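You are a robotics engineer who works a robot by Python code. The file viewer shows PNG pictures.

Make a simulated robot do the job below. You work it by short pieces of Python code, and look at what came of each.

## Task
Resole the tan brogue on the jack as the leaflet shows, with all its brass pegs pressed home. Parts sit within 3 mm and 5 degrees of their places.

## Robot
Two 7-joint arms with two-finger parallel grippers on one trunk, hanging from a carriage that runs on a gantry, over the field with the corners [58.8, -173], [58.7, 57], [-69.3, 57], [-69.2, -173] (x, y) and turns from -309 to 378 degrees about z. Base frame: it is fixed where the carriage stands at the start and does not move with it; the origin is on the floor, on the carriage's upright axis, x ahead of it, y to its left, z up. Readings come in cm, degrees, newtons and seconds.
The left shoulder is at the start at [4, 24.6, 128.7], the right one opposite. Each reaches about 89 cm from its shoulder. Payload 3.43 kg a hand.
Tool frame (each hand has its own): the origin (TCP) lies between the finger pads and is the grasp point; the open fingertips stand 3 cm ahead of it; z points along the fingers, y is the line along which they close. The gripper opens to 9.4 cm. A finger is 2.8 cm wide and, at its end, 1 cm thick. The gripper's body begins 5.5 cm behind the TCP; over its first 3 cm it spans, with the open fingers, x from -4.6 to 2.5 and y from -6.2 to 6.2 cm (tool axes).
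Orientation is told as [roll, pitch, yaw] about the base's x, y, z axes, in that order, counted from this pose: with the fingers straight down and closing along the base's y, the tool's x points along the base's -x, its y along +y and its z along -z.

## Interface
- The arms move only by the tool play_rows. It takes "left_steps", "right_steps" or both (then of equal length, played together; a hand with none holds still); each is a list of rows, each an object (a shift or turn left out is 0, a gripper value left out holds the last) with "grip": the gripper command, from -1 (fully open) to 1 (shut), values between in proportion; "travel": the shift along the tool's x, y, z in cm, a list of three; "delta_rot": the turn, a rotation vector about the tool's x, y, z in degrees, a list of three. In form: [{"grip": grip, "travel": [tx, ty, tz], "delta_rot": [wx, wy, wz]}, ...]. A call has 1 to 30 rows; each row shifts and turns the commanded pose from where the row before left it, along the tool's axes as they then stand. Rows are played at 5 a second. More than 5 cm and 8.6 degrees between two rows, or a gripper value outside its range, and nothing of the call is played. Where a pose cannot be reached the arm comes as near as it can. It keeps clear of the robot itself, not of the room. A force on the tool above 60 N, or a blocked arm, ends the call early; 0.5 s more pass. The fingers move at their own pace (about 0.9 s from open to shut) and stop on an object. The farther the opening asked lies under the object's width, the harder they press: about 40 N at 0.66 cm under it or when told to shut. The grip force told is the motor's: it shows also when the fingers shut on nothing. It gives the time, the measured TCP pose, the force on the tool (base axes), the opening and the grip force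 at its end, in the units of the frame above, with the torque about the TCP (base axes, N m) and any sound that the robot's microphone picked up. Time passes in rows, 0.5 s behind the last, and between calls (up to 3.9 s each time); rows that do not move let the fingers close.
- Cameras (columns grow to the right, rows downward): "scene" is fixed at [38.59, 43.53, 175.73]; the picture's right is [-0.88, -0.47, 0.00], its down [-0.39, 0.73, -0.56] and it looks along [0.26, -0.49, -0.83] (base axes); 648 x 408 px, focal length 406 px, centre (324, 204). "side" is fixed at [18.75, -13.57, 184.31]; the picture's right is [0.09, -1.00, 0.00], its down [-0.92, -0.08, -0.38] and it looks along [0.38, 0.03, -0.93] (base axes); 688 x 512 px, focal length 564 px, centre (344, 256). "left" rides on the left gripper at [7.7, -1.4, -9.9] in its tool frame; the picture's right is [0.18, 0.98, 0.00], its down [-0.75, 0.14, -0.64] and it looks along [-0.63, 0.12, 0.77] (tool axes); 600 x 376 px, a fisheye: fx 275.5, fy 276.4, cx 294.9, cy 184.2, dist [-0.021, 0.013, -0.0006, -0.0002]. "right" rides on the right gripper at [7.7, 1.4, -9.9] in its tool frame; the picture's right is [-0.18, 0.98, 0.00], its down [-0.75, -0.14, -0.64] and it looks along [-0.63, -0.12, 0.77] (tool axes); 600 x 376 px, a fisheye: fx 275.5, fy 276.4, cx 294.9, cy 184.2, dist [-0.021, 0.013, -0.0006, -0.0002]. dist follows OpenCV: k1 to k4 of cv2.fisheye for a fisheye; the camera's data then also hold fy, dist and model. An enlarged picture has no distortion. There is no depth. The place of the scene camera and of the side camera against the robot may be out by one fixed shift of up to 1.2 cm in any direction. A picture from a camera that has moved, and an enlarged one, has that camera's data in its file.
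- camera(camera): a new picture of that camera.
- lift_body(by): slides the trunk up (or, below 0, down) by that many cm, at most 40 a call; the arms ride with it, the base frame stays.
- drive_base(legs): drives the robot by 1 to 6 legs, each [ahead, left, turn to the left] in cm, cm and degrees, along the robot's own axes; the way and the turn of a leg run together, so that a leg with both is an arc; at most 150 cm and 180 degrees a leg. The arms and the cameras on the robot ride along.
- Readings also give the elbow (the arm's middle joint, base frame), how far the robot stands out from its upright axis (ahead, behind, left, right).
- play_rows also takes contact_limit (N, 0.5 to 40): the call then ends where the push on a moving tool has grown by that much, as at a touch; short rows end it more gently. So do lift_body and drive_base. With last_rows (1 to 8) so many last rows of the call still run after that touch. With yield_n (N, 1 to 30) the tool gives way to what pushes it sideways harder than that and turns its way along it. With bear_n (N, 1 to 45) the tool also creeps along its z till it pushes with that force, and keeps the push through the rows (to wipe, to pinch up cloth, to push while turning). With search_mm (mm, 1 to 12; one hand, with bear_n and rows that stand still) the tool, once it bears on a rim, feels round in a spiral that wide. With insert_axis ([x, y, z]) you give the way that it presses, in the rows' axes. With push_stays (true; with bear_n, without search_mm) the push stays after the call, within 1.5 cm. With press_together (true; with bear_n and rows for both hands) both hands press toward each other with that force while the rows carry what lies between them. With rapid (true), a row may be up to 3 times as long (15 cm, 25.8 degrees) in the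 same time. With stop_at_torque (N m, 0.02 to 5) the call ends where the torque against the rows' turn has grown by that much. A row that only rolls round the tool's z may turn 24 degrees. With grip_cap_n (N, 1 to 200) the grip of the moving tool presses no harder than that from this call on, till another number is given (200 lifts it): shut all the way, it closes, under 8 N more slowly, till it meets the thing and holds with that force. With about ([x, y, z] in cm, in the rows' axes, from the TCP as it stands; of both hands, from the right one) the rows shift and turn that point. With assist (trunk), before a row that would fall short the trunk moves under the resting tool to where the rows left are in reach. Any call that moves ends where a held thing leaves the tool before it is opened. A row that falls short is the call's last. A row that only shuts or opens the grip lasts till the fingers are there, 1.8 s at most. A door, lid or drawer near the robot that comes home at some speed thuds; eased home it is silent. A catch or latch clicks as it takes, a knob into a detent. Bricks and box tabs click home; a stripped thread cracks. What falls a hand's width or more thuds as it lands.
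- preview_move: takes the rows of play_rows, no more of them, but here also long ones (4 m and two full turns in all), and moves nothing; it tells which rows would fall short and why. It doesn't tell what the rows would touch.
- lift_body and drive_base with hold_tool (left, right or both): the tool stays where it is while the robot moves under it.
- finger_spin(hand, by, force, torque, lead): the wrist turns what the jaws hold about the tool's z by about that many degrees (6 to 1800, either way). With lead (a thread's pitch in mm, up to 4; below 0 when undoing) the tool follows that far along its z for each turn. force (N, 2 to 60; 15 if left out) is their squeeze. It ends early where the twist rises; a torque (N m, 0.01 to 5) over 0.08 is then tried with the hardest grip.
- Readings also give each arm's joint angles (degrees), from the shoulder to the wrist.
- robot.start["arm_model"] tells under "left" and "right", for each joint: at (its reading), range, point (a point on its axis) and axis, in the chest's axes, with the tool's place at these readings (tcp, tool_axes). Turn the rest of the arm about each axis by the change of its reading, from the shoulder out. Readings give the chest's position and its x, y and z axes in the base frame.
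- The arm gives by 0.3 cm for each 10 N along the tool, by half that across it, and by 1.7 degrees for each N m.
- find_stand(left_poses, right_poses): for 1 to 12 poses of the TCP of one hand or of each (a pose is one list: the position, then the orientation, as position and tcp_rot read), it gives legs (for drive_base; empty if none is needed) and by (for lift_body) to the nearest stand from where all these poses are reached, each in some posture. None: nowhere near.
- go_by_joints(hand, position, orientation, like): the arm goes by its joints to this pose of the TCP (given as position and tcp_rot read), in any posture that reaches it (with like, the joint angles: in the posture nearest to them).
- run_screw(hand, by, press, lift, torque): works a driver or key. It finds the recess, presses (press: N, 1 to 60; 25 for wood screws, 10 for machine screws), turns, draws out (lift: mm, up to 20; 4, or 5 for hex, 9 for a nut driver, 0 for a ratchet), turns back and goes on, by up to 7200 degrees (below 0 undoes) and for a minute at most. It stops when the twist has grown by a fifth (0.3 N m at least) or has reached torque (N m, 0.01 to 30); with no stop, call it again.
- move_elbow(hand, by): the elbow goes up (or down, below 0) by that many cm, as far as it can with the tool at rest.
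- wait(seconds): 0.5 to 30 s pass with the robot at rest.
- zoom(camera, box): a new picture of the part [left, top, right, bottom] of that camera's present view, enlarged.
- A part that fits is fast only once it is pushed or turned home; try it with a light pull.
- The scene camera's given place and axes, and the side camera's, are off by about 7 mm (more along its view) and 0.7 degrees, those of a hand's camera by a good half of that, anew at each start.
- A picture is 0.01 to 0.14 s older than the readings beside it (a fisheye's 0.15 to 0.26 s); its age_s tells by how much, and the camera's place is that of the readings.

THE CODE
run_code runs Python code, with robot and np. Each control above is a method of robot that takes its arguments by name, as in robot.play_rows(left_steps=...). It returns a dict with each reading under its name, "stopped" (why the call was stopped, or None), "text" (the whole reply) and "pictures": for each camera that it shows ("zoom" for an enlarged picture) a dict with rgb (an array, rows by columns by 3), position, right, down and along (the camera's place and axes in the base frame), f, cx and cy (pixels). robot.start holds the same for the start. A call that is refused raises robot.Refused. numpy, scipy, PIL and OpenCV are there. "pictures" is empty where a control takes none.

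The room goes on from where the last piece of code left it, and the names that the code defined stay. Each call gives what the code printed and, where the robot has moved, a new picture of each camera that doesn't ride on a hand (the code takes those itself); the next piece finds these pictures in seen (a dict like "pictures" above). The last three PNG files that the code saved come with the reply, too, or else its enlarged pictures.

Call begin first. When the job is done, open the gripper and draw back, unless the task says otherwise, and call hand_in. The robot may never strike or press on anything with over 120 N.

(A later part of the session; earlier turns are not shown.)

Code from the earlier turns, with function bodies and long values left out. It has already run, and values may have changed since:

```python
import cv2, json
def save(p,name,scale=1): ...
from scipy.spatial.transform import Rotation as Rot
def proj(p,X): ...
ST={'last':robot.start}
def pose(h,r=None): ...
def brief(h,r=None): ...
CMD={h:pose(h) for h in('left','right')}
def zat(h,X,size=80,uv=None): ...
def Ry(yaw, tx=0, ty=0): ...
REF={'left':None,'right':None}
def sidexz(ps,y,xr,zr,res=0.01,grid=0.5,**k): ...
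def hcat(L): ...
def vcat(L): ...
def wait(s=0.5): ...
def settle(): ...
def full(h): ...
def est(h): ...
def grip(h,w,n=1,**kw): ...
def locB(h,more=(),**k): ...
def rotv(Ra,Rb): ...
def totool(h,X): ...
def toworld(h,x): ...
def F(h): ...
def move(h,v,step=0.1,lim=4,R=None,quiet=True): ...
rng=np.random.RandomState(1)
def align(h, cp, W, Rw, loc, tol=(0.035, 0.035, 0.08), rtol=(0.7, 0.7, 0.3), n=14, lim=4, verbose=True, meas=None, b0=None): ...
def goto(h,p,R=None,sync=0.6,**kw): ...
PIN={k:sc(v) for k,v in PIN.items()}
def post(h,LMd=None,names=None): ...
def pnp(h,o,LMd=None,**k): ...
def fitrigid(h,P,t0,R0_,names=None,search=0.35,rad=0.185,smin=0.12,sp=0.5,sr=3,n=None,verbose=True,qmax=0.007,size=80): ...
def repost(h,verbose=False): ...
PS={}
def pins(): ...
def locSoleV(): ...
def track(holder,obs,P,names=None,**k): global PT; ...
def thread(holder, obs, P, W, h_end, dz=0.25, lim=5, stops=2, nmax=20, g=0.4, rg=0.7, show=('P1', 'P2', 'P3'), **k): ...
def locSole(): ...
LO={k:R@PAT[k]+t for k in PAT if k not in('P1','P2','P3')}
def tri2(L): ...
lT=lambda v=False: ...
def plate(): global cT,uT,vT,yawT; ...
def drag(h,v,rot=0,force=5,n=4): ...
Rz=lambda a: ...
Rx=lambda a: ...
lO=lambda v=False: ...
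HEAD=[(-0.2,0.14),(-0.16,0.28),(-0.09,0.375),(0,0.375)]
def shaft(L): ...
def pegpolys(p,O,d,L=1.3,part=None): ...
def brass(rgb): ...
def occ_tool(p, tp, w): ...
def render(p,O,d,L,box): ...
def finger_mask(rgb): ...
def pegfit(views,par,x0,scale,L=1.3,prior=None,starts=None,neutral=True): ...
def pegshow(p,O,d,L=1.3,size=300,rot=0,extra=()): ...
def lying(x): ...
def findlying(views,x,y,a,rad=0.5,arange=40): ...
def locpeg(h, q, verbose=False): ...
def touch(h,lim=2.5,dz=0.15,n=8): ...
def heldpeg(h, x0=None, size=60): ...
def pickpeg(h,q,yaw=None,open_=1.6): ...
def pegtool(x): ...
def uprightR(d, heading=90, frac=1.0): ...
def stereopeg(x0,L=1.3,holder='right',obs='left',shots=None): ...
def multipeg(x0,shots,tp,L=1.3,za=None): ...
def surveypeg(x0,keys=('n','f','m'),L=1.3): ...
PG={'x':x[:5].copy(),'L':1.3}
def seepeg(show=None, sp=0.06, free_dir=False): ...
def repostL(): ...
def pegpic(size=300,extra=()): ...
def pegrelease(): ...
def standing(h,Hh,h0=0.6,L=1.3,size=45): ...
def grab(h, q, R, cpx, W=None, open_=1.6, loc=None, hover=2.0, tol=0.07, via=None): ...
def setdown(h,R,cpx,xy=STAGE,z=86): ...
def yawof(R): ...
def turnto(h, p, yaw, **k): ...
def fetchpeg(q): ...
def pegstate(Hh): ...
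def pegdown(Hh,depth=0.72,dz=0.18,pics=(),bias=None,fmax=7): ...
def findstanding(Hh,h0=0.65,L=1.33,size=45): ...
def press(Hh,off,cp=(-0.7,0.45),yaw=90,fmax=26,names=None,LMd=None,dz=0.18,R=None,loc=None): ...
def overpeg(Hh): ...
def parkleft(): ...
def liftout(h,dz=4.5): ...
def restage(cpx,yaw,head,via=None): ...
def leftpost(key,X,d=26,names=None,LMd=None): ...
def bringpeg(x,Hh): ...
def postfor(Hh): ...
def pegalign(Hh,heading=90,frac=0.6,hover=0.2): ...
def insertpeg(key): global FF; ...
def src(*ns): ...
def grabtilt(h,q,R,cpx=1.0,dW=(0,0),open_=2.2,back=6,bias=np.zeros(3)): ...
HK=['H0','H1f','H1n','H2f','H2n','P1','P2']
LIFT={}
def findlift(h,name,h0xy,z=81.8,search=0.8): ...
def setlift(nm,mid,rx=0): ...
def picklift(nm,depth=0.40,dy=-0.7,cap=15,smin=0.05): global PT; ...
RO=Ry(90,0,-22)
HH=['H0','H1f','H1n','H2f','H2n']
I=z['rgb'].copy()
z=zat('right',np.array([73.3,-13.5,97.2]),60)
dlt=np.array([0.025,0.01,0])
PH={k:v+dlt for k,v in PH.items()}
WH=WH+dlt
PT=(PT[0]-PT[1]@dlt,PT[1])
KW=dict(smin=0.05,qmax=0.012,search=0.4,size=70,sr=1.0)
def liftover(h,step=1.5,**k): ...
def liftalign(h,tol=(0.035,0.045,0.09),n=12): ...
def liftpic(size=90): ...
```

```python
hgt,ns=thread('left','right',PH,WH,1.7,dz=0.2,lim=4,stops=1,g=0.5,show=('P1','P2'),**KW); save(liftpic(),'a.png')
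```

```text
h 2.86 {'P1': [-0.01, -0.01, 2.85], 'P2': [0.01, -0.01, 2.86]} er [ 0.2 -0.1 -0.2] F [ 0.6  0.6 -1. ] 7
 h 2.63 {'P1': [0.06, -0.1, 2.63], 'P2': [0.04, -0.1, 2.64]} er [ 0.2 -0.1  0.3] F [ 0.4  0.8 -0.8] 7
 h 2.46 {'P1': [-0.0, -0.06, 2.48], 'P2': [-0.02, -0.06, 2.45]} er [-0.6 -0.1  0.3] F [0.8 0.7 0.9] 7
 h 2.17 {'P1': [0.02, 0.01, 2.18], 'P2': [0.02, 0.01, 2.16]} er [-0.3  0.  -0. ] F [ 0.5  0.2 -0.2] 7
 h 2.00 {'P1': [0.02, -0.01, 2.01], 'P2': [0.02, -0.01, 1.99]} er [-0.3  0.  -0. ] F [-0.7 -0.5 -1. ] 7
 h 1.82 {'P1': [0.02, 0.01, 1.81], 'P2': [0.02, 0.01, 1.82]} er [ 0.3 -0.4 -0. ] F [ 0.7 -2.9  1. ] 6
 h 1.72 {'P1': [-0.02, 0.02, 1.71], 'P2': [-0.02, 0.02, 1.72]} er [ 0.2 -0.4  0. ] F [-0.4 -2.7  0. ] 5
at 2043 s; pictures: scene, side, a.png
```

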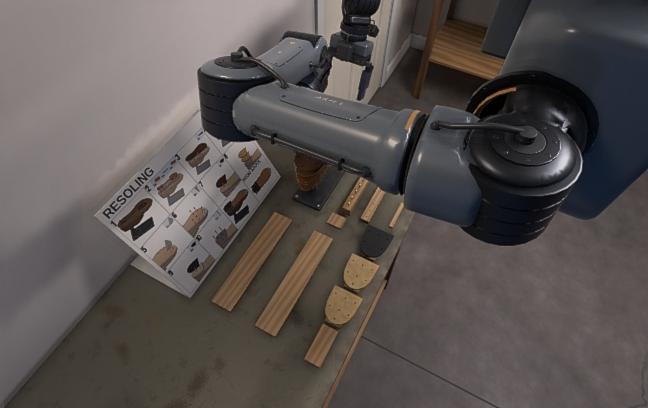

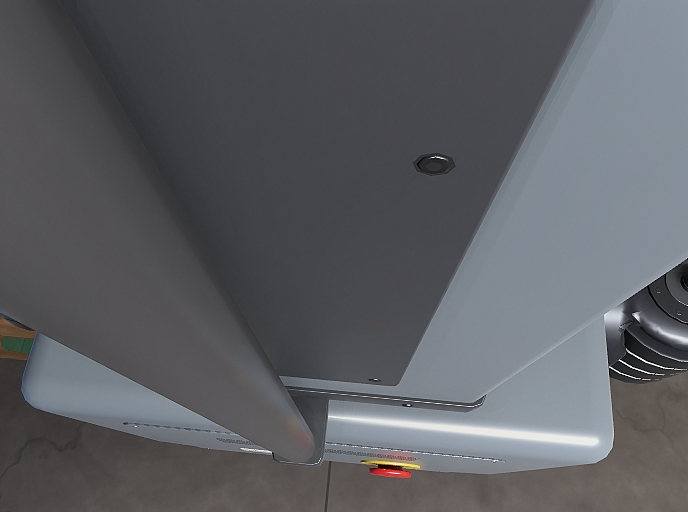

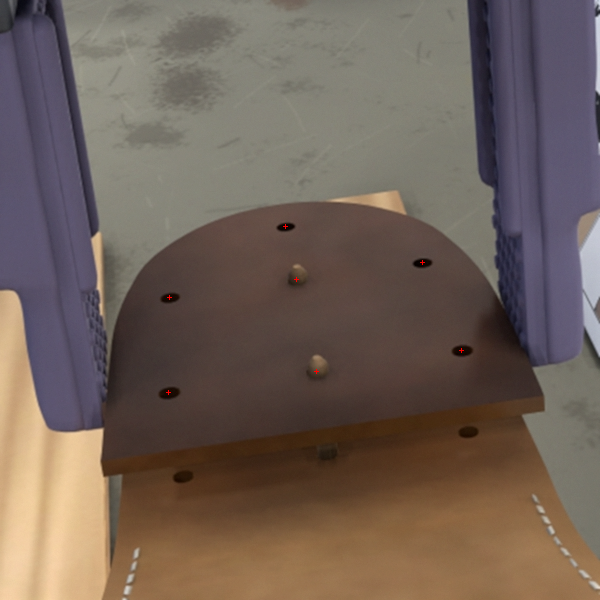

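```python
hgt,ns=thread('left','right',PH,WH,0.3,dz=0.25,lim=6,stops=1,g=0.3,show=('P1','P2'),names=HH,**KW)
def letgo():
    grip('left',8.6,n=2,grip_cap_n=200); wait(0.5); goto('left',CMD['left'][0]+[0,0,5],step=0.8); settle(); repost('right')
    t,R,o=fitrigid('right',PH,PS['t'],PS['R'],names=HH,verbose=False,**KW); PS.update(t=t,R=R); print('lies: mid',(R@WH+t-WH).round(3),'rot',rotv(R,np.eye(3)).round(2),len(o))
print(F('left')); letgo(); save(liftpic(),'a.png')
```

```text
h 1.72 {'P1': [-0.02, 0.01, 1.72], 'P2': [-0.02, 0.01, 1.73]} er [ 0.2 -0.4  0. ] F [-0.4 -2.7  0. ] 5
 h 1.47 {'P1': [-0.01, 0.0, 1.47], 'P2': [-0.01, 0.0, 1.47]} er [ 0.  -0.4 -0. ] F [ 0.1 -0.4 -1.8] 5
 h 1.16 {'P1': [0.0, 0.0, 1.16], 'P2': [0.0, 0.0, 1.16]} er [ 0.  -0.4 -0. ] F [ 0.5  0.3 -0.1] 5
   observer shift [ 0.076  0.024 -0.011] [ 0.008 -0.022 -0.012]
 h 1.01 {'P1': [-0.01, -0.03, 1.01], 'P2': [-0.01, -0.03, 1.01]} er [-0.  -0.2  0. ] F [ 2.4  0.4 -0.7] 5
 h 0.69 {'P1': [0.03, -0.04, 0.69], 'P2': [0.03, -0.04, 0.68]} er [-0.2 -0.3 -0. ] F [-1.2  2.5  0.6] 4
 h 0.52 {'P1': [0.02, -0.01, 0.53], 'P2': [0.03, -0.01, 0.52]} er [-0.1 -0.4 -0.2] F [-1.  -1.1 -0.8] 5
 contact
 h 0.45 {'P1': [0.02, 0.0, 0.46], 'P2': [0.03, 0.0, 0.45]} er [-0.1 -0.1 -0. ] F [-0.7  1.3  0.5] 4
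[-0.7  1.3  0.5]
left width 8.62 gf 0.0 F [0.1, 0.4, -0.1]
lies: mid [-0.002 -0.01   0.453] rot [ 0.   -0.09  0.03] 4
at 2058 s; pictures: scene, side, a.png
```

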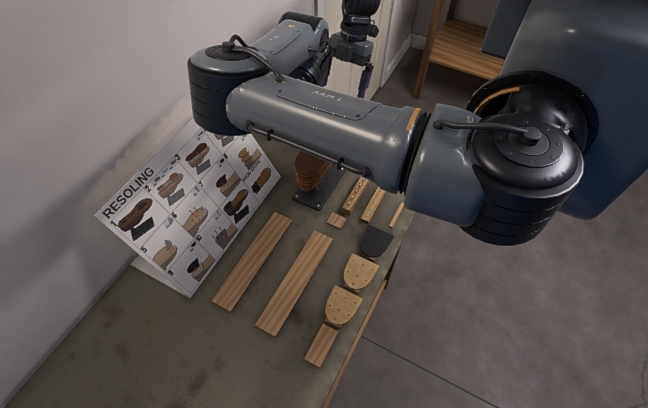

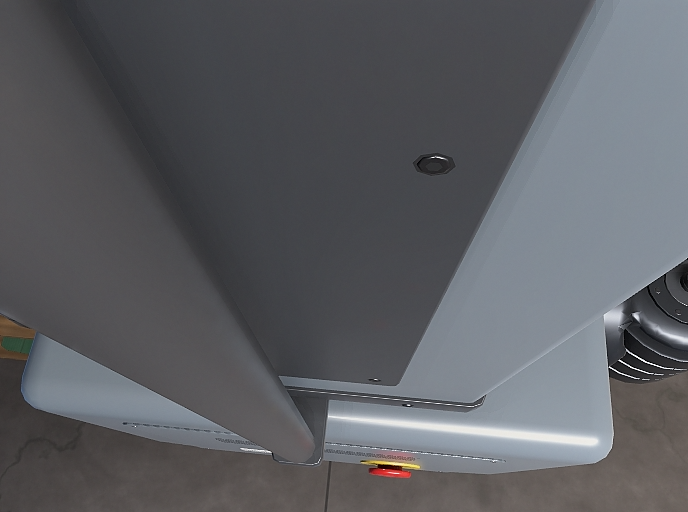

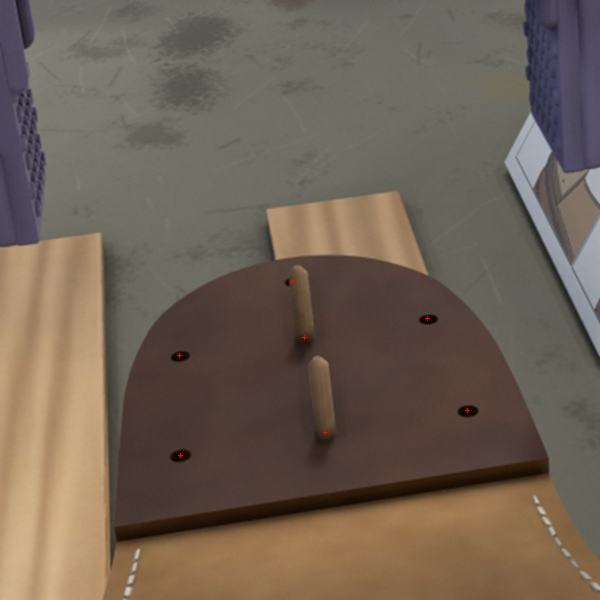

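```python
def toplm(): 
    d={k:PS['R']@PH[k]+PS['t'] for k in HH}; d['P3']=LO['P3']; return d
LT=toplm(); HTOP={'brown':(PS['R']@WH+PS['t'])[2]}
def nextlift(nm,hover=2.85,**k):
    goto('left',[70,-6,109],Ry(270)); goto('left',[56,LIFT[nm][0][1]+WH[1]-0.7,104],Ry(270))
    picklift(nm,**k)
    goto('left',CMD['left'][0]+[0,0,8],step=1.5); goto('left',[62,2,108],step=2)
    goto('right',[73.3,-31,108],RO); settle(); post('right',LT,HH+['P3'])
    liftover(7.5); liftover(hover+1.2,step=1,contact_limit=3); liftalign(hover+0.7,tol=0.15,n=2); return liftalign(hover)
good=nextlift('tan1'); save(liftpic(),'a.png')
```

```text
left width 9.03 gf 0.1 F [0.4, -0.5, -0.3]
align 3 err [ 0.071 -0.012 -0.037] [ 0.07  0.05 -0.07] F [-1.6  0.1 -0.5]
align 4 err [ 0.013 -0.07  -0.034] [ 0.06  0.08 -0.09] F [-0.4 -0.3  0.4]
left width 7.52 gf 0.0 F [0.0, 0.2, -0.5]
left width 7.32 gf 12.4 F [-0.4, 0.7, 0.6]
tip vs top [-0.01 -0.68 -0.37]
fitrigid 7 shift [ 0.    -0.003 -0.006] [-0.08 -0.08  0.02] err med/max 0.12 0.27
mid in tool [0.67 0.01 2.62] tilt [-0.05 -0.08  0.06]
left pos [51.46, 10.43, 85.0] rot [0.1, 0.0, -89.9] F [-0.2, -0.2, 0.2] T [0.02, 0.02, -0.03] w 7.32 gf 12.3 q [54.9, 44.0, -122.8, 111.0, -39.2, -41.7, 54.9] stop None
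locP right ['H1f', 'H1n', 'H2f', 'H2n', 'P3'] true-cmd [-0.     0.047  0.064] maxerr 0.07
bench refs {'B1': array([ 0.15,  0.07, -0.02]), 'B2': array([ 0.15,  0.06, -0.02]), 'B3': array([ 0.14,  0.06, -0.03]), 'B4': array([ 0.13,  0.05, -0.03]), 'B5': array([ 0.13,  0.05, -0.03])}
   observer shift [ 0.02  -0.047 -0.05 ] [-0.021 -0.014  0.003]
liftalign 2 err [-0.058  0.022 -0.056] [-0.14  0.16  0.29] n 7
   observer shift [ 0.02  -0.046 -0.051] [-0.021 -0.014  0.005]
   observer shift [ 0.021 -0.046 -0.05 ] [-0.02  -0.014  0.004]
liftalign 1 err [ 0.008 -0.037 -0.012] [-0.15  0.16 -0.21] n 7
at 2103 s; pictures: scene, side, a.png
```

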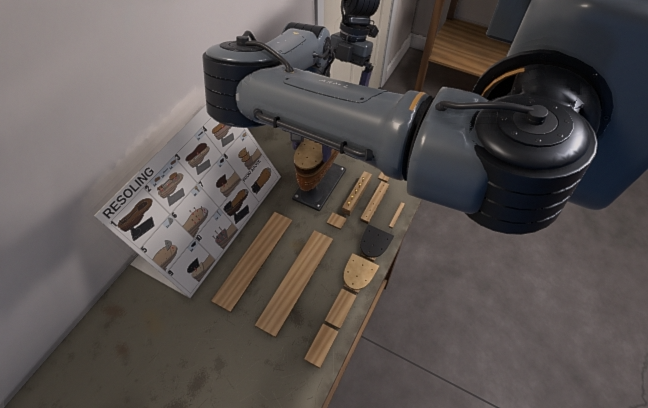

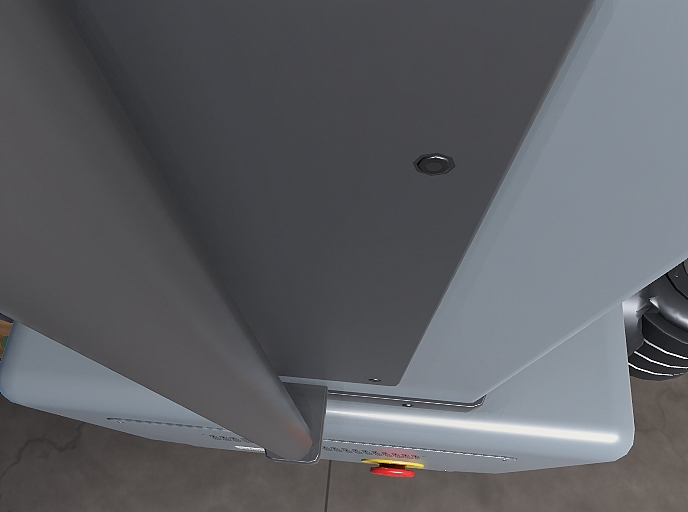

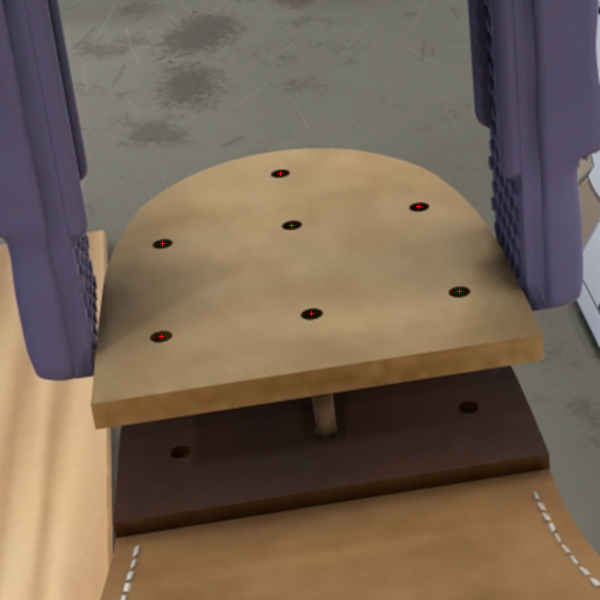

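```python
def seatlift(h_seat):
    hgt,ns=thread('left','right',PH,WH,2.0,dz=0.2,lim=4,stops=1,g=0.5,show=('P1','P2'),**KW)
    if ns: return False
    hgt,ns=thread('left','right',PH,WH,h_seat-0.15,dz=0.22,lim=6,stops=1,g=0.3,show=('P1','P2'),names=HH,**KW)
    if hgt>h_seat+0.15: return False
    letgo(); return True
ok=seatlift(0.95); print(ok); save(liftpic(),'a.png')
```

```text
observer shift [ 0.021 -0.046 -0.05 ] [-0.02  -0.014  0.004]
 h 2.86 {'P1': [-0.01, 0.04, 2.87], 'P2': [-0.0, 0.04, 2.86]} er [-0.1  0.2 -0.2] F [-0.5 -0.1 -0.5] 7
   observer shift [ 0.019 -0.046 -0.051] [-0.022 -0.013  0.002]
 h 2.56 {'P1': [0.02, -0.04, 2.56], 'P2': [0.03, -0.04, 2.55]} er [-0.1  0.2 -0.2] F [ 0.7  0.2 -1.1] 7
   observer shift [ 0.021 -0.05  -0.05 ] [-0.022 -0.014  0.002]
 h 2.46 {'P1': [-0.02, 0.02, 2.46], 'P2': [-0.01, 0.02, 2.46]} er [-0.1  0.2 -0.2] F [0.9 0.1 0. ] 7
   observer shift [ 0.051 -0.055 -0.051] [-0.02  -0.022 -0.001]
 h 2.34 {'P1': [-0.01, -0.0, 2.34], 'P2': [-0.02, -0.0, 2.33]} er [-0.   0.4  0.2] F [ 2.6 -0.9  0.3] 7
   observer shift [ 0.037 -0.071 -0.054] [-0.025 -0.018  0.002]
 h 2.02 {'P1': [-0.0, 0.0, 2.02], 'P2': [-0.02, 0.0, 2.02]} er [0.  0.2 0.3] F [ 0.7 -1.5  0.8] 7
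   observer shift [ 0.037 -0.071 -0.054] [-0.025 -0.019  0.002]
 h 2.02 {'P1': [-0.0, -0.0, 2.02], 'P2': [-0.02, -0.0, 2.02]} er [0.  0.2 0.3] F [ 0.7 -1.5  0.8] 5
   observer shift [ 0.036 -0.072 -0.054] [-0.025 -0.019  0.002]
 h 1.92 {'P1': [-0.02, -0.0, 1.91], 'P2': [-0.01, -0.0, 1.92]} er [ 0.1  0.3 -0.2] F [ 1.4 -2.4  0.6] 5
   observer shift [-0.008 -0.062 -0.057] [-0.027 -0.007  0.011]
 h 1.57 {'P1': [0.02, -0.0, 1.57], 'P2': [0.03, -0.0, 1.57]} er [ 0.1  0.1 -0.2] F [-2.1 -1.3  0.8] 5
   observer shift [ 0.017 -0.051 -0.052] [-0.022 -0.013  0.005]
 h 1.38 {'P1': [0.03, -0.01, 1.38], 'P2': [0.01, -0.01, 1.39]} er [0.1 0.2 0.3] F [ 0.  -0.1 -1.2] 5
   observer shift [ 0.022 -0.049 -0.05 ] [-0.02  -0.014  0.006]
 h 1.09 {'P1': [0.0, -0.01, 1.08], 'P2': [-0.01, -0.01, 1.09]} er [0.1 0.2 0.3] F [ 0.7  0.2 -0.2] 5
   observer shift [ 0.039 -0.072 -0.059] [-0.027 -0.02   0.001]
 h 0.96 {'P1': [-0.02, -0.0, 0.96], 'P2': [-0.01, -0.0, 0.96]} er [ 0.   0.2 -0.2] F [ 1.4 -2.1  3. ] 5
 contact
 h 0.98 {'P1': [-0.01, -0.01, 0.99], 'P2': [-0.0, -0.01, 0.98]} er [-0.1  0.2 -0.2] F [0.2 0.2 0.7] 5
left width 8.63 gf 0.0 F [0.7, -0.7, -0.8]
   observer shift [ 0.021 -0.046 -0.05 ] [-0.021 -0.014  0.002]
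lies: mid [-0.005 -0.021  0.982] rot [-0.03 -0.09  0.18] 5
True
at 2123 s; pictures: scene, side, a.png
```

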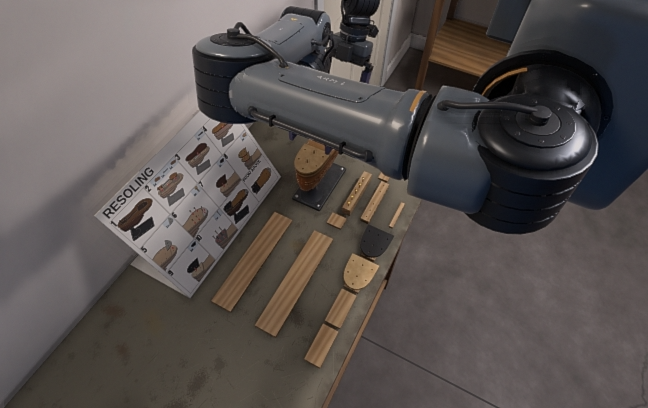

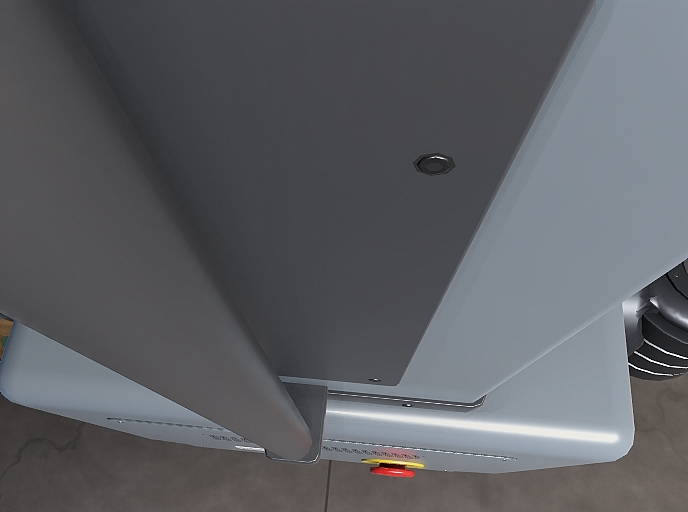

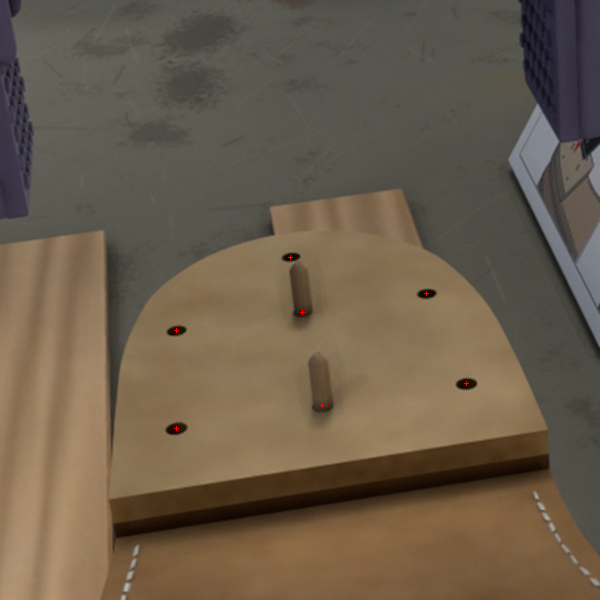

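```python
LT=toplm(); LT={k:(v+[0,0.015,-0.025] if k!='P3' else v) for k,v in LT.items()}
good=nextlift('tan2'); im0=liftpic()
import io,contextlib
if good: ok=seatlift(1.45); print(ok)
save(hcat([im0,liftpic()]),'a.png')
```

```text
left width 9.03 gf 0.1 F [-0.1, 0.5, -0.1]
align 1 err [ 0.073  0.061 -0.058] [-0.03 -0.17 -0.09] F [-0.4  0.3  0. ]
align 4 err [-0.035 -0.039  0.04 ] [0.28 0.02 0.05] F [-0.3  0.9  0.1]
left width 7.53 gf 0.0 F [-0.7, 0.2, 0.2]
left width 7.36 gf 11.6 F [-0.1, -0.5, -0.6]
tip vs top [-0.   -0.68 -0.44]
fitrigid 7 shift [-0.001  0.001  0.002] [-0.01  0.01  0.03] err med/max 0.28 0.37
mid in tool [ 0.67 -0.    2.53] tilt [-0.05  0.01  0.3 ]
left pos [51.3, 0.94, 84.98] rot [0.0, -0.3, -90.0] F [-0.3, -0.5, -0.2] T [-0.02, 0.0, 0.0] w 7.36 gf 11.9 q [58.1, 23.8, -126.1, 106.4, -47.4, -40.8, 76.2] stop None
locP right ['H0', 'H1f', 'H1n', 'H2f', 'H2n', 'P3'] true-cmd [0.054 0.016 0.03 ] maxerr 0.13
bench refs {'B1': array([ 0.16,  0.07, -0.02]), 'B2': array([ 0.16,  0.06, -0.02]), 'B3': array([ 0.15,  0.06, -0.03]), 'B4': array([ 0.15,  0.06, -0.03]), 'B5': array([ 0.14,  0.05, -0.04])}
liftalign 1 err [ 0.075 -0.128 -0.018] [0.03 0.1  0.11] n 7
liftalign 1 err [-0.015  0.023 -0.069] [0.03 0.1  0.11] n 7
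 h 2.92 {'P1': [0.02, -0.02, 2.92], 'P2': [0.01, -0.02, 2.92]} er [0.  0.1 0.1] F [0.  0.5 0.6] 7
 h 2.71 {'P1': [0.02, -0.02, 2.71], 'P2': [0.01, -0.02, 2.71]} er [0.  0.1 0.1] F [-0.2 -0.4  0.1] 7
 h 2.47 {'P1': [0.09, 0.04, 2.47], 'P2': [0.09, 0.04, 2.48]} er [0.  0.1 0.1] F [-0.4 -0.7 -0.6] 7
 h 2.29 {'P1': [0.03, 0.0, 2.29], 'P2': [0.02, 0.0, 2.28]} er [-0.1  0.1  0.1] F [-0.7 -2.9  0.2] 7
 h 2.07 {'P1': [0.03, -0.01, 2.08], 'P2': [0.03, -0.01, 2.07]} er [-0.2  0.   0.1] F [-2.  -1.3 -0.4] 7
 h 2.06 {'P1': [0.01, -0.0, 2.07], 'P2': [0.01, -0.0, 2.06]} er [-0.1  0.2  0.1] F [ 0.6 -3.4  0.9] 7
 h 1.95 {'P1': [-0.0, -0.02, 1.96], 'P2': [-0.01, -0.02, 1.94]} er [-0.3  0.2  0.1] F [ 0.8  0.  -0.5] 7
 h 1.95 {'P1': [-0.01, -0.02, 1.96], 'P2': [-0.01, -0.02, 1.94]} er [-0.3  0.2  0.1] F [ 0.8  0.  -0.5] 5
 h 1.78 {'P1': [-0.01, -0.0, 1.78], 'P2': [-0.01, -0.0, 1.77]} er [-0.2  0.3  0. ] F [ 1.  -1.1  0.3] 5
 h 1.60 {'P1': [-0.01, 0.0, 1.6], 'P2': [-0.01, 0.0, 1.59]} er [-0.2  0.3  0. ] F [ 2.1 -2.6 -0.2] 5
 contact
 h 1.46 {'P1': [-0.0, -0.01, 1.46], 'P2': [-0.01, -0.01, 1.45]} er [-0.2  0.1  0. ] F [1.3 0.2 0.5] 5
left width 8.66 gf 0.0 F [0.0, 0.3, -0.2]
lies: mid [-0.003 -0.021  1.46 ] rot [ 0.01 -0.1  -0.03] 5
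True
at 2183 s; pictures: scene, side, a.png
```

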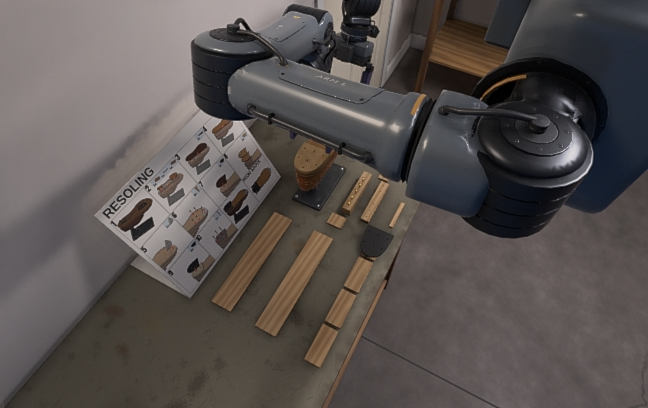

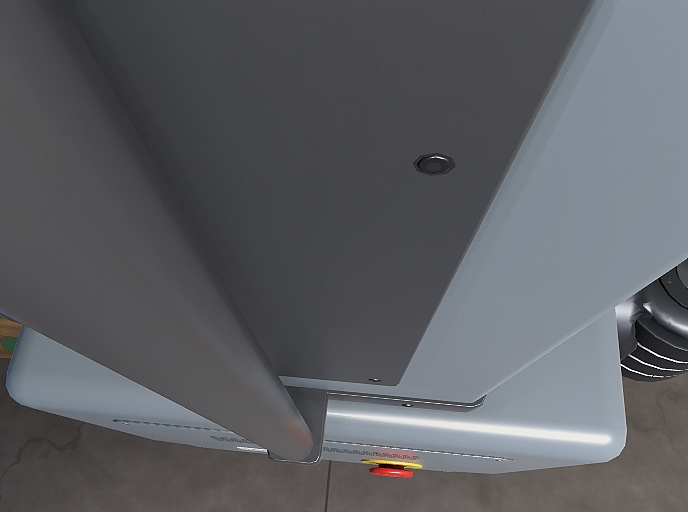

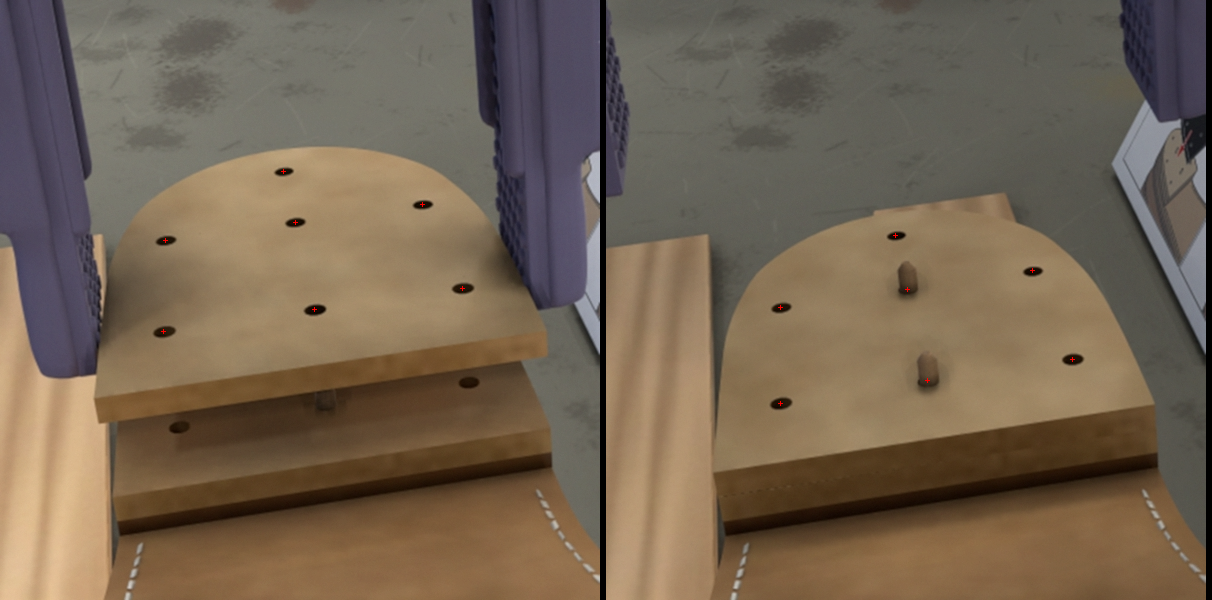

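```python
LT=toplm(); LT={k:(v+[0,0.012,0] if k!='P3' else v) for k,v in LT.items()}
KW['smin']=0.03
good=nextlift('black',hover=3.0,smin=0.03,depth=0.42); save(liftpic(),'a.png')
```

```text
left width 9.05 gf 0.2 F [0.2, -0.8, 0.8]
align 1 err [-0.003 -0.097  0.056] [ 0.28 -0.02 -0.  ] F [ 0.1 -1.1 -0.1]
align 3 err [ 0.029  0.059 -0.001] [-0.03 -0.01  0.02] F [ 0.2  0.7 -0.3]
left width 7.55 gf 0.1 F [-0.2, -0.2, 0.1]
left width 7.35 gf 12.3 F [-0.3, 0.6, -0.4]
tip vs top [-0.01 -0.77 -0.44]
fitrigid 7 shift [ 0.002 -0.008 -0.024] [-0.29  0.3  -0.09] err med/max 0.24 0.42
mid in tool [0.76 0.01 2.56] tilt [-0.28  0.34 -0.21]
left pos [51.42, -9.14, 84.99] rot [0.0, 0.0, -90.1] F [0.2, -0.1, -1.1] T [-0.01, 0.01, 0.0] w 7.35 gf 12.0 q [58.1, 5.5, -124.8, 96.5, -55.5, -35.6, 89.9] stop None
locP right ['H0', 'H1f', 'H1n', 'H2f', 'H2n', 'P3'] true-cmd [0.05  0.028 0.076] maxerr 0.08
bench refs {'B1': array([ 0.17,  0.07, -0.02]), 'B2': array([ 0.16,  0.07, -0.02]), 'B3': array([ 0.15,  0.07, -0.03]), 'B4': array([ 0.15,  0.06, -0.03]), 'B5': array([ 0.14,  0.06, -0.03])}
liftalign 1 err [ 0.042  0.008 -0.026] [-0.1   0.18  0.06] n 7
liftalign 2 err [-0.016 -0.037 -0.024] [-0.07  0.18  0.04] n 7
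at 2224 s; pictures: scene, side, a.png
```

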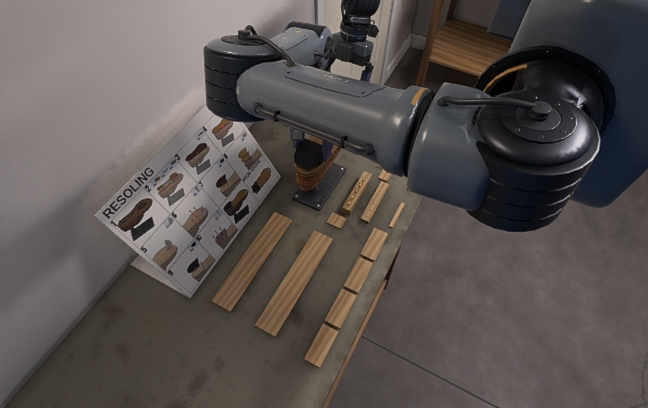

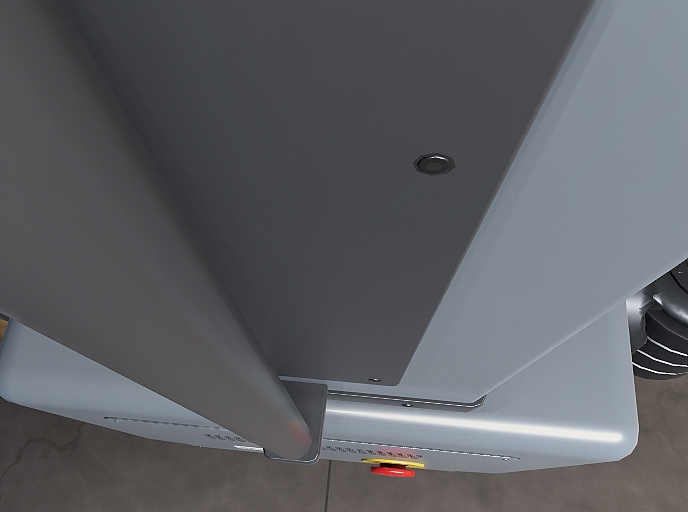

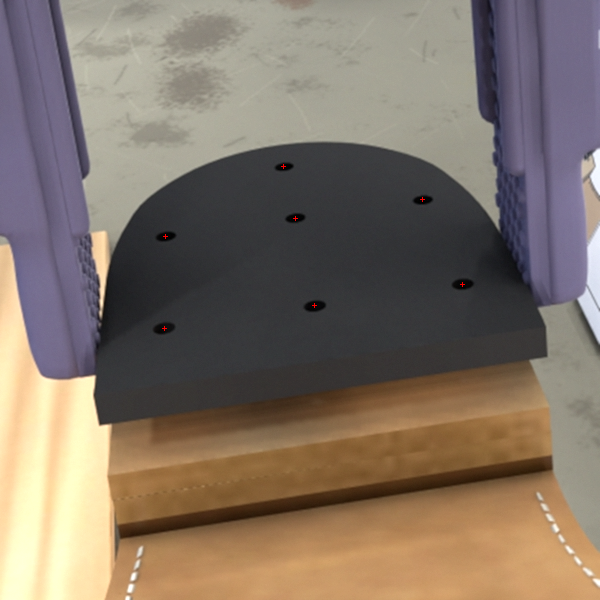

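```python
hgt,ns=thread('left','right',PH,WH,1.9,dz=0.17,lim=5,stops=1,g=0.5,show=('P1','P2'),**KW)
if hgt<2.22: letgo()
save(liftpic(),'a.png')
```

```text
h 3.02 {'P1': [0.02, 0.04, 3.03], 'P2': [0.02, 0.04, 3.02]} er [-0.1  0.2  0. ] F [0.3 0.7 0.2] 7
 h 2.91 {'P1': [-0.07, -0.01, 2.91], 'P2': [-0.08, -0.01, 2.91]} er [-0.1  0.2  0. ] F [-0.1 -0.4 -0.4] 7
 h 2.72 {'P1': [0.02, -0.04, 2.73], 'P2': [0.02, -0.04, 2.72]} er [-0.1  0.2  0.1] F [-0.3 -0.2 -0.1] 7
 h 2.61 {'P1': [0.11, 0.02, 2.61], 'P2': [0.11, 0.02, 2.61]} er [-0.1  0.2  0.1] F [ 0.5 -0.1 -0.4] 7
 h 2.53 {'P1': [-0.0, 0.02, 2.53], 'P2': [-0.01, 0.02, 2.53]} er [-0.1  0.2  0.1] F [ 0.3 -1.2  0.8] 7
 h 2.31 {'P1': [-0.01, -0.01, 2.31], 'P2': [-0.02, -0.01, 2.31]} er [0.  0.3 0. ] F [ 1.2 -2.2  0.6] 7
 h 2.04 {'P1': [0.0, 0.01, 2.04], 'P2': [-0.0, 0.01, 2.04]} er [0.  0.1 0.1] F [-0.1 -3.2  1.7] 7
 h 2.04 {'P1': [0.03, 0.0, 2.04], 'P2': [0.03, 0.0, 2.04]} er [-0.1  0.1  0. ] F [-1.1 -1.7  3.8] 7
 h 2.03 {'P1': [0.03, 0.0, 2.04], 'P2': [0.03, 0.0, 2.03]} er [-0.2  0.1  0. ] F [-0.4 -1.1  5.7] 7
 h 2.01 {'P1': [0.03, -0.0, 2.03], 'P2': [0.03, -0.0, 2.0]} er [-0.4  0.1  0. ] F [-1.7 -1.  10.4] 7
   observer shift [0.053 0.001 0.001] [ 0.008 -0.014 -0.003]
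 h 2.00 {'P1': [0.04, -0.01, 2.01], 'P2': [0.03, -0.01, 1.99]} er [-0.4  0.1  0.1] F [-0.9  0.8 12.7] 7
   observer shift [ 0.059 -0.002 -0.002] [ 0.007 -0.016 -0.005]
 h 2.00 {'P1': [0.03, -0.02, 2.02], 'P2': [0.03, -0.02, 1.98]} er [-0.6  0.   0. ] F [ 0.   0.2 14.3] 7
 contact
 h 2.07 {'P1': [0.0, -0.02, 2.09], 'P2': [0.0, -0.02, 2.05]} er [-0.7  0.  -0. ] F [-0.3  0.7  2.3] 7
left width 8.64 gf 0.1 F [-0.3, 1.1, -0.2]
  !! off target [-0.049 -0.007  0.679] 0.28
lies: mid [ 0.001 -0.041  2.062] rot [ 0.01 -0.11 -0.06] 5
at 2246 s; pictures: scene, side, a.png
```

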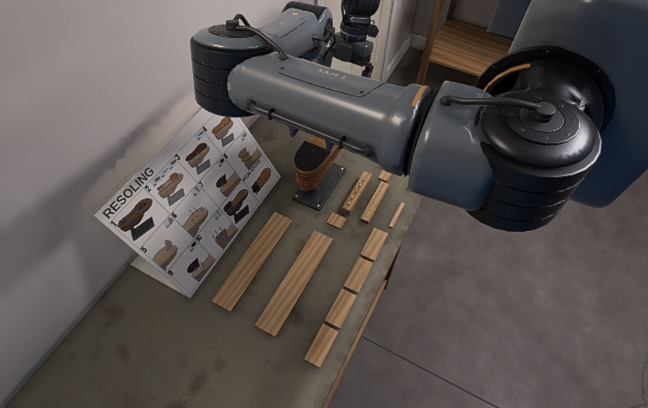

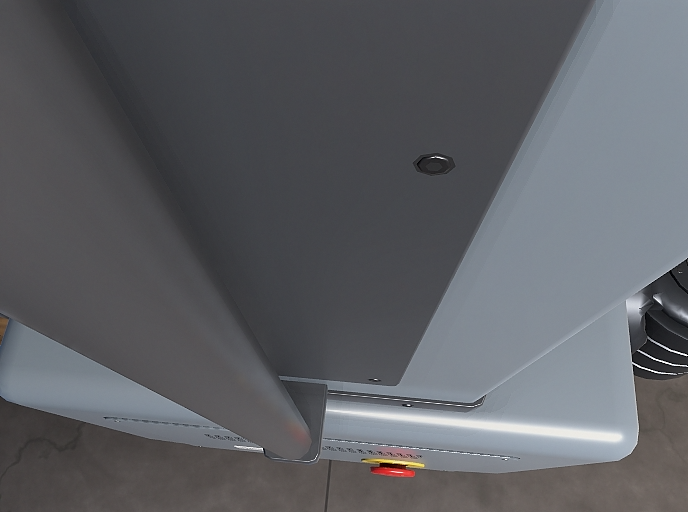

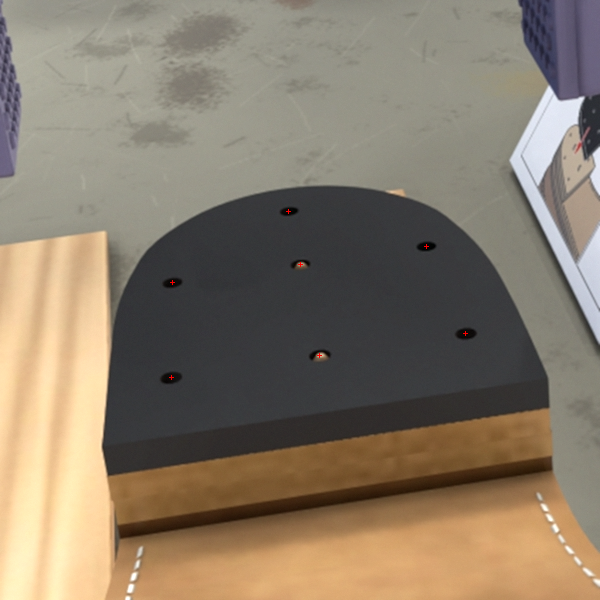

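```python
LT={k:PS['R']@PH[k]+PS['t']+[0,0.03,0] for k in HK}; print({k:v.round(3).tolist() for k,v in LT.items()})
CMD['left']=pose('left'); goto('left',[72,-8,112],Ry(270)); goto('left',[70,6,112],Ry(270))
goto('right',[62,-30,106],Ry(90)); grip('right',3.0,n=2,grip_cap_n=200)
shots=[]
for p,R in (([59.5,-22,96],Ry(55)),([58.5,-19,92],Ry(10)),([57,-18.5,89],Ry(0,0,-15))):
    goto('right',p,R); settle(); locB('right'); shots.append([zat('right',np.array([61.95,y,83.5]),70) for y in (-23.15,-20.8,-18.45,-16.1,-13.75)])
save(hcat([cv2.resize(s[0]['rgb'],(400,400)) for s in shots]),'a.png'); save(full('right'),'b.png'); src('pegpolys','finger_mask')
```

```text
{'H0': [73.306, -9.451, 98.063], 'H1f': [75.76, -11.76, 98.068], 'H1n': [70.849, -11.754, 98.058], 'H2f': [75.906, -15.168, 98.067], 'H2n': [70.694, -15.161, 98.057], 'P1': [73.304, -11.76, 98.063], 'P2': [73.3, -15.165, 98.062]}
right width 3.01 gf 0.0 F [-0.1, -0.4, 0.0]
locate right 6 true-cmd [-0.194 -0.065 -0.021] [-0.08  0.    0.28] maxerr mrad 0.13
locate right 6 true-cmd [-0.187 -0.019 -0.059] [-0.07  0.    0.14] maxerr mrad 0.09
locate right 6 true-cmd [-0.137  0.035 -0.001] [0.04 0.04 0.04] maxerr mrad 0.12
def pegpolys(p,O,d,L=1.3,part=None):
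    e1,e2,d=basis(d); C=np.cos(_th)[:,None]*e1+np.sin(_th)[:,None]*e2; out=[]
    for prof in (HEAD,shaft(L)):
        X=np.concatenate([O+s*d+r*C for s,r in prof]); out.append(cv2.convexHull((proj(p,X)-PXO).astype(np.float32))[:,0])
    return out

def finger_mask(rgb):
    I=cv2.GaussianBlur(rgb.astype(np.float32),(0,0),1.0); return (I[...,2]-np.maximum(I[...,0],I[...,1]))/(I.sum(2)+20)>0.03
at 2260 s; pictures: scene, side, a.png, b.png
```

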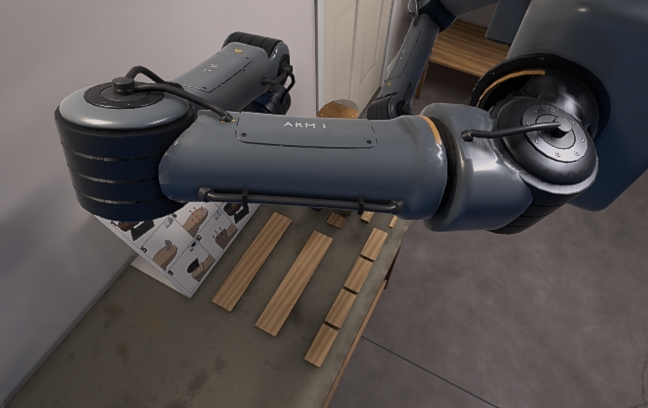

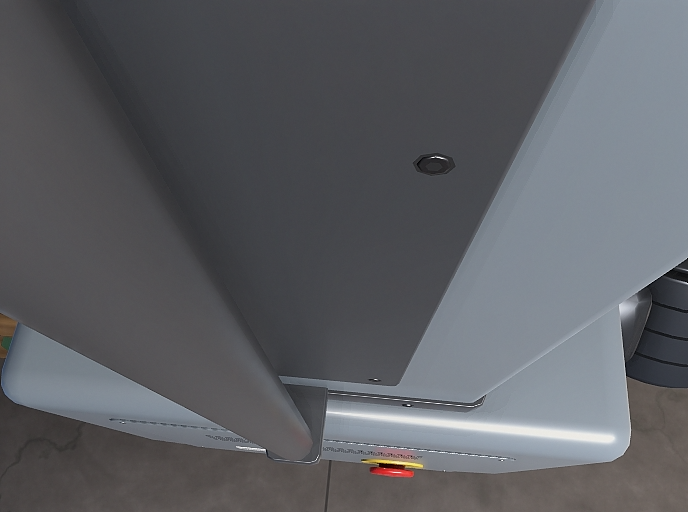

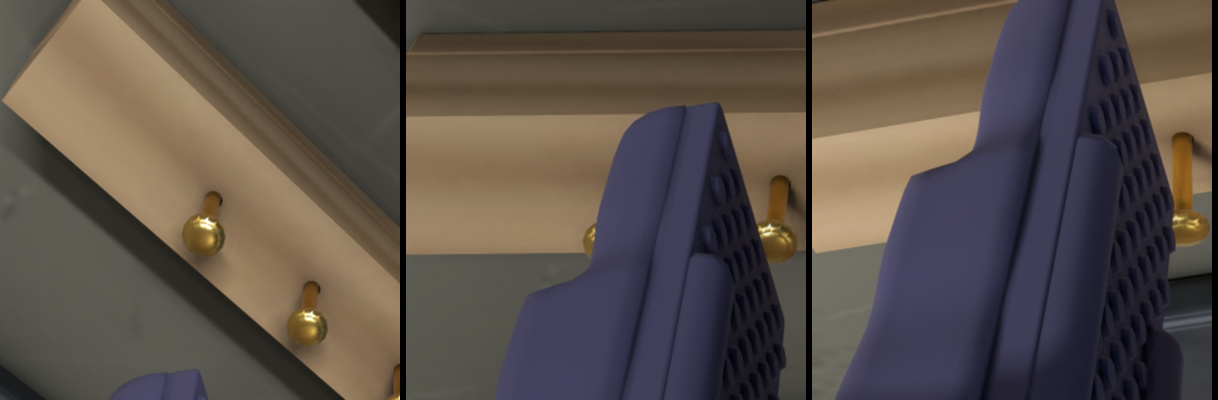

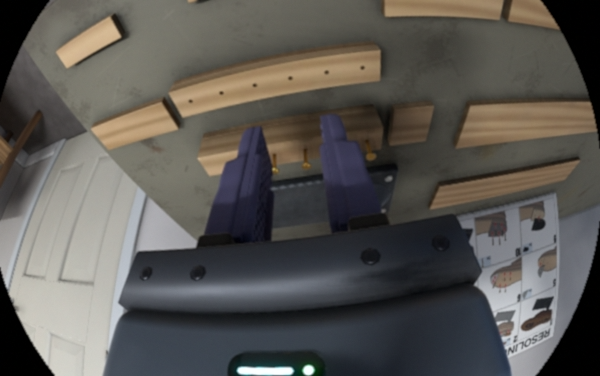

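```python
print(HEAD, shaft(1.3))
LP=[]; ims=[]
for i,y in enumerate((-23.15,-20.8,-18.45,-16.1,-13.75)):
    vs=[s[i] for s in shots]
    par=lambda x:(np.array(x[:3]),np.array([0,0,-1.]))
    x,s=pegfit(vs,par,[61.95,y,84.1],[0.08,0.08,0.08],L=1.5,starts=[(61.95+a,y+b,84.1+c) for a in(-.15,0,.15) for b in(-.15,0,.15) for c in(-.15,0,.15)],prior=lambda x:0.003*((x[2]-84.1)/0.1)**2)
    LP.append(x); print(x.round(3),round(s,2)); ims.append(vcat([pegshow(v,*par(x),L=1.5,size=200) for v in vs]))
save(hcat(ims),'a.png')
```

```text
[(-0.2, 0.14), (-0.16, 0.28), (-0.09, 0.375), (0, 0.375)] [(0, 0.147), (1.0, 0.147), (1.3, 0.035)]
[ 61.995 -23.152  84.169] 0.41
[ 61.962 -20.814  84.222] 1.01
[ 61.963 -18.456  84.219] 1.25
[ 61.992 -16.036  84.095] 0.21
[ 61.997 -13.747  84.193] 0.71
at 2260 s; pictures: a.png
```

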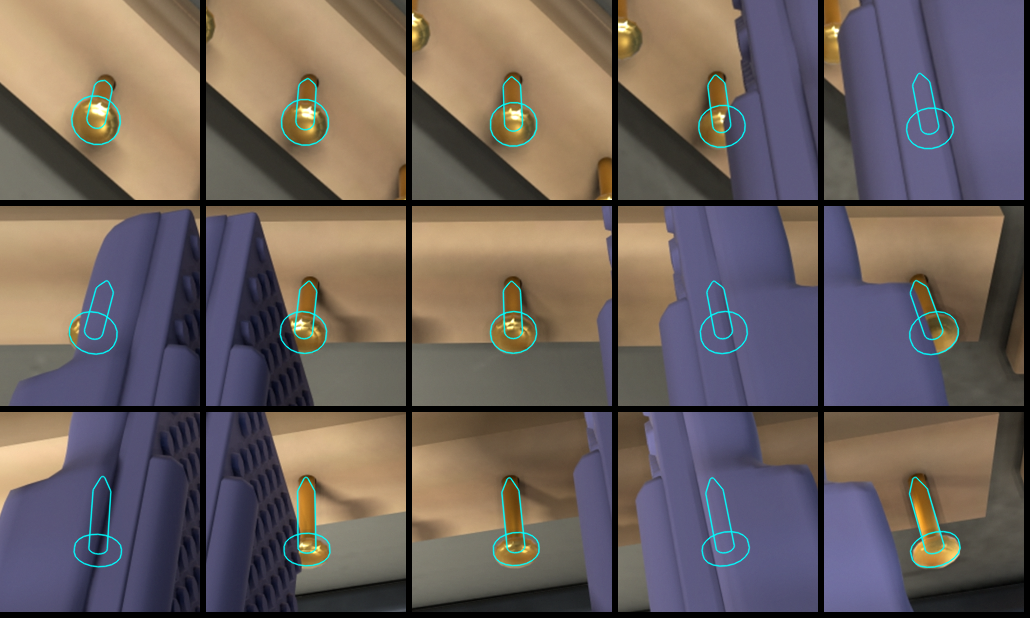

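```python
DN=np.array([0,0,-1.]); CPL=np.array([0.8,0,2.45]); RL=Ry(0,0,-8)
def loclong(O,verbose=False):
    REF['right']=None; settle(); t,R=est('right'); z=zat('right',O+0.5*DN,50)
    par=lambda x:(O+[x[0],x[1],0],DN)
    x,s=pegfit([z],par,[0,0],[0.08,0.08],L=1.6,starts=[(a,b) for a in(-.2,0,.2) for b in(-.2,0,.2)])
    if verbose: print('loclong',x.round(3),round(s,2))
    if s>0.15: REF['right']=(ST['last'],(t-np.r_[x,0],R))
    else: print('loclong weak',round(s,2))
    PG['z']=z; return par(x)
def picklong(i):
    O=np.array([61.963,-23.16+2.353*i,84.22]); W=O+[0,0,0.04]; lp=lambda:loclong(O)
    grip('right',1.5,n=2,grip_cap_n=200); goto('right',W+[-0.5,0,4]-RL@CPL,RL); goto('right',W+[0,0,1.3]-RL@CPL,RL,step=0.8,contact_limit=3)
    align('right',CPL,W+[0,0,1.05],RL,lp,tol=(0.12,0.08,0.12),rtol=1,n=5,lim=3,verbose=False)
    align('right',CPL,W,RL,lp,tol=(0.1,0.04,0.07),rtol=0.6,n=10,lim=2.5)
    im=pegshow(PG['z'],*loclong(O),L=1.6,size=240); hx=totool('right',O); print('head in tool',hx.round(2))
    grip('right',1.0,n=2); grip('right',0,n=2,grip_cap_n=8); settle(); print(F('right'),ST['last']['right_grip_width'])
    for k in range(4):
        if not move('right',[0,0,0.6],lim=4,step=0.15): print('rub',F('right'))
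    move('right',[0,0,1.0],lim=4,step=0.3); settle(); return hx,im
hx,im=picklong(0); z=zat('right',toworld('right',[1.1,0,4]),80); save(hcat([cv2.resize(im,(600,600)),z['rgb']]),'a.png'); brief('right')
```

```text
right width 1.49 gf 0.0 F [1.0, 0.0, -1.1]
align 2 err [-0.037  0.021  0.043] [ 0.05  0.17 -0.01] F [-0.6  0.6 -0.6]
head in tool [0.84 0.02 2.44]
right width 1.01 gf 0.0 F [-0.7, 0.8, -0.7]
right width 0.6 gf 9.7 F [-0.1, 0.0, -0.7]
[-1.   0.   0.5] 0.61
right pos [62.58, -23.15, 90.1] rot [0.0, -8.2, 0.0] F [0.2, -0.3, 0.6] T [-0.01, -0.02, 0.0] w 0.61 gf 9.8 q [52.1, 32.5, -100.1, 105.3, -62.1, -46.0, 154.3] stop None
at 2279 s; pictures: scene, side, a.png
```

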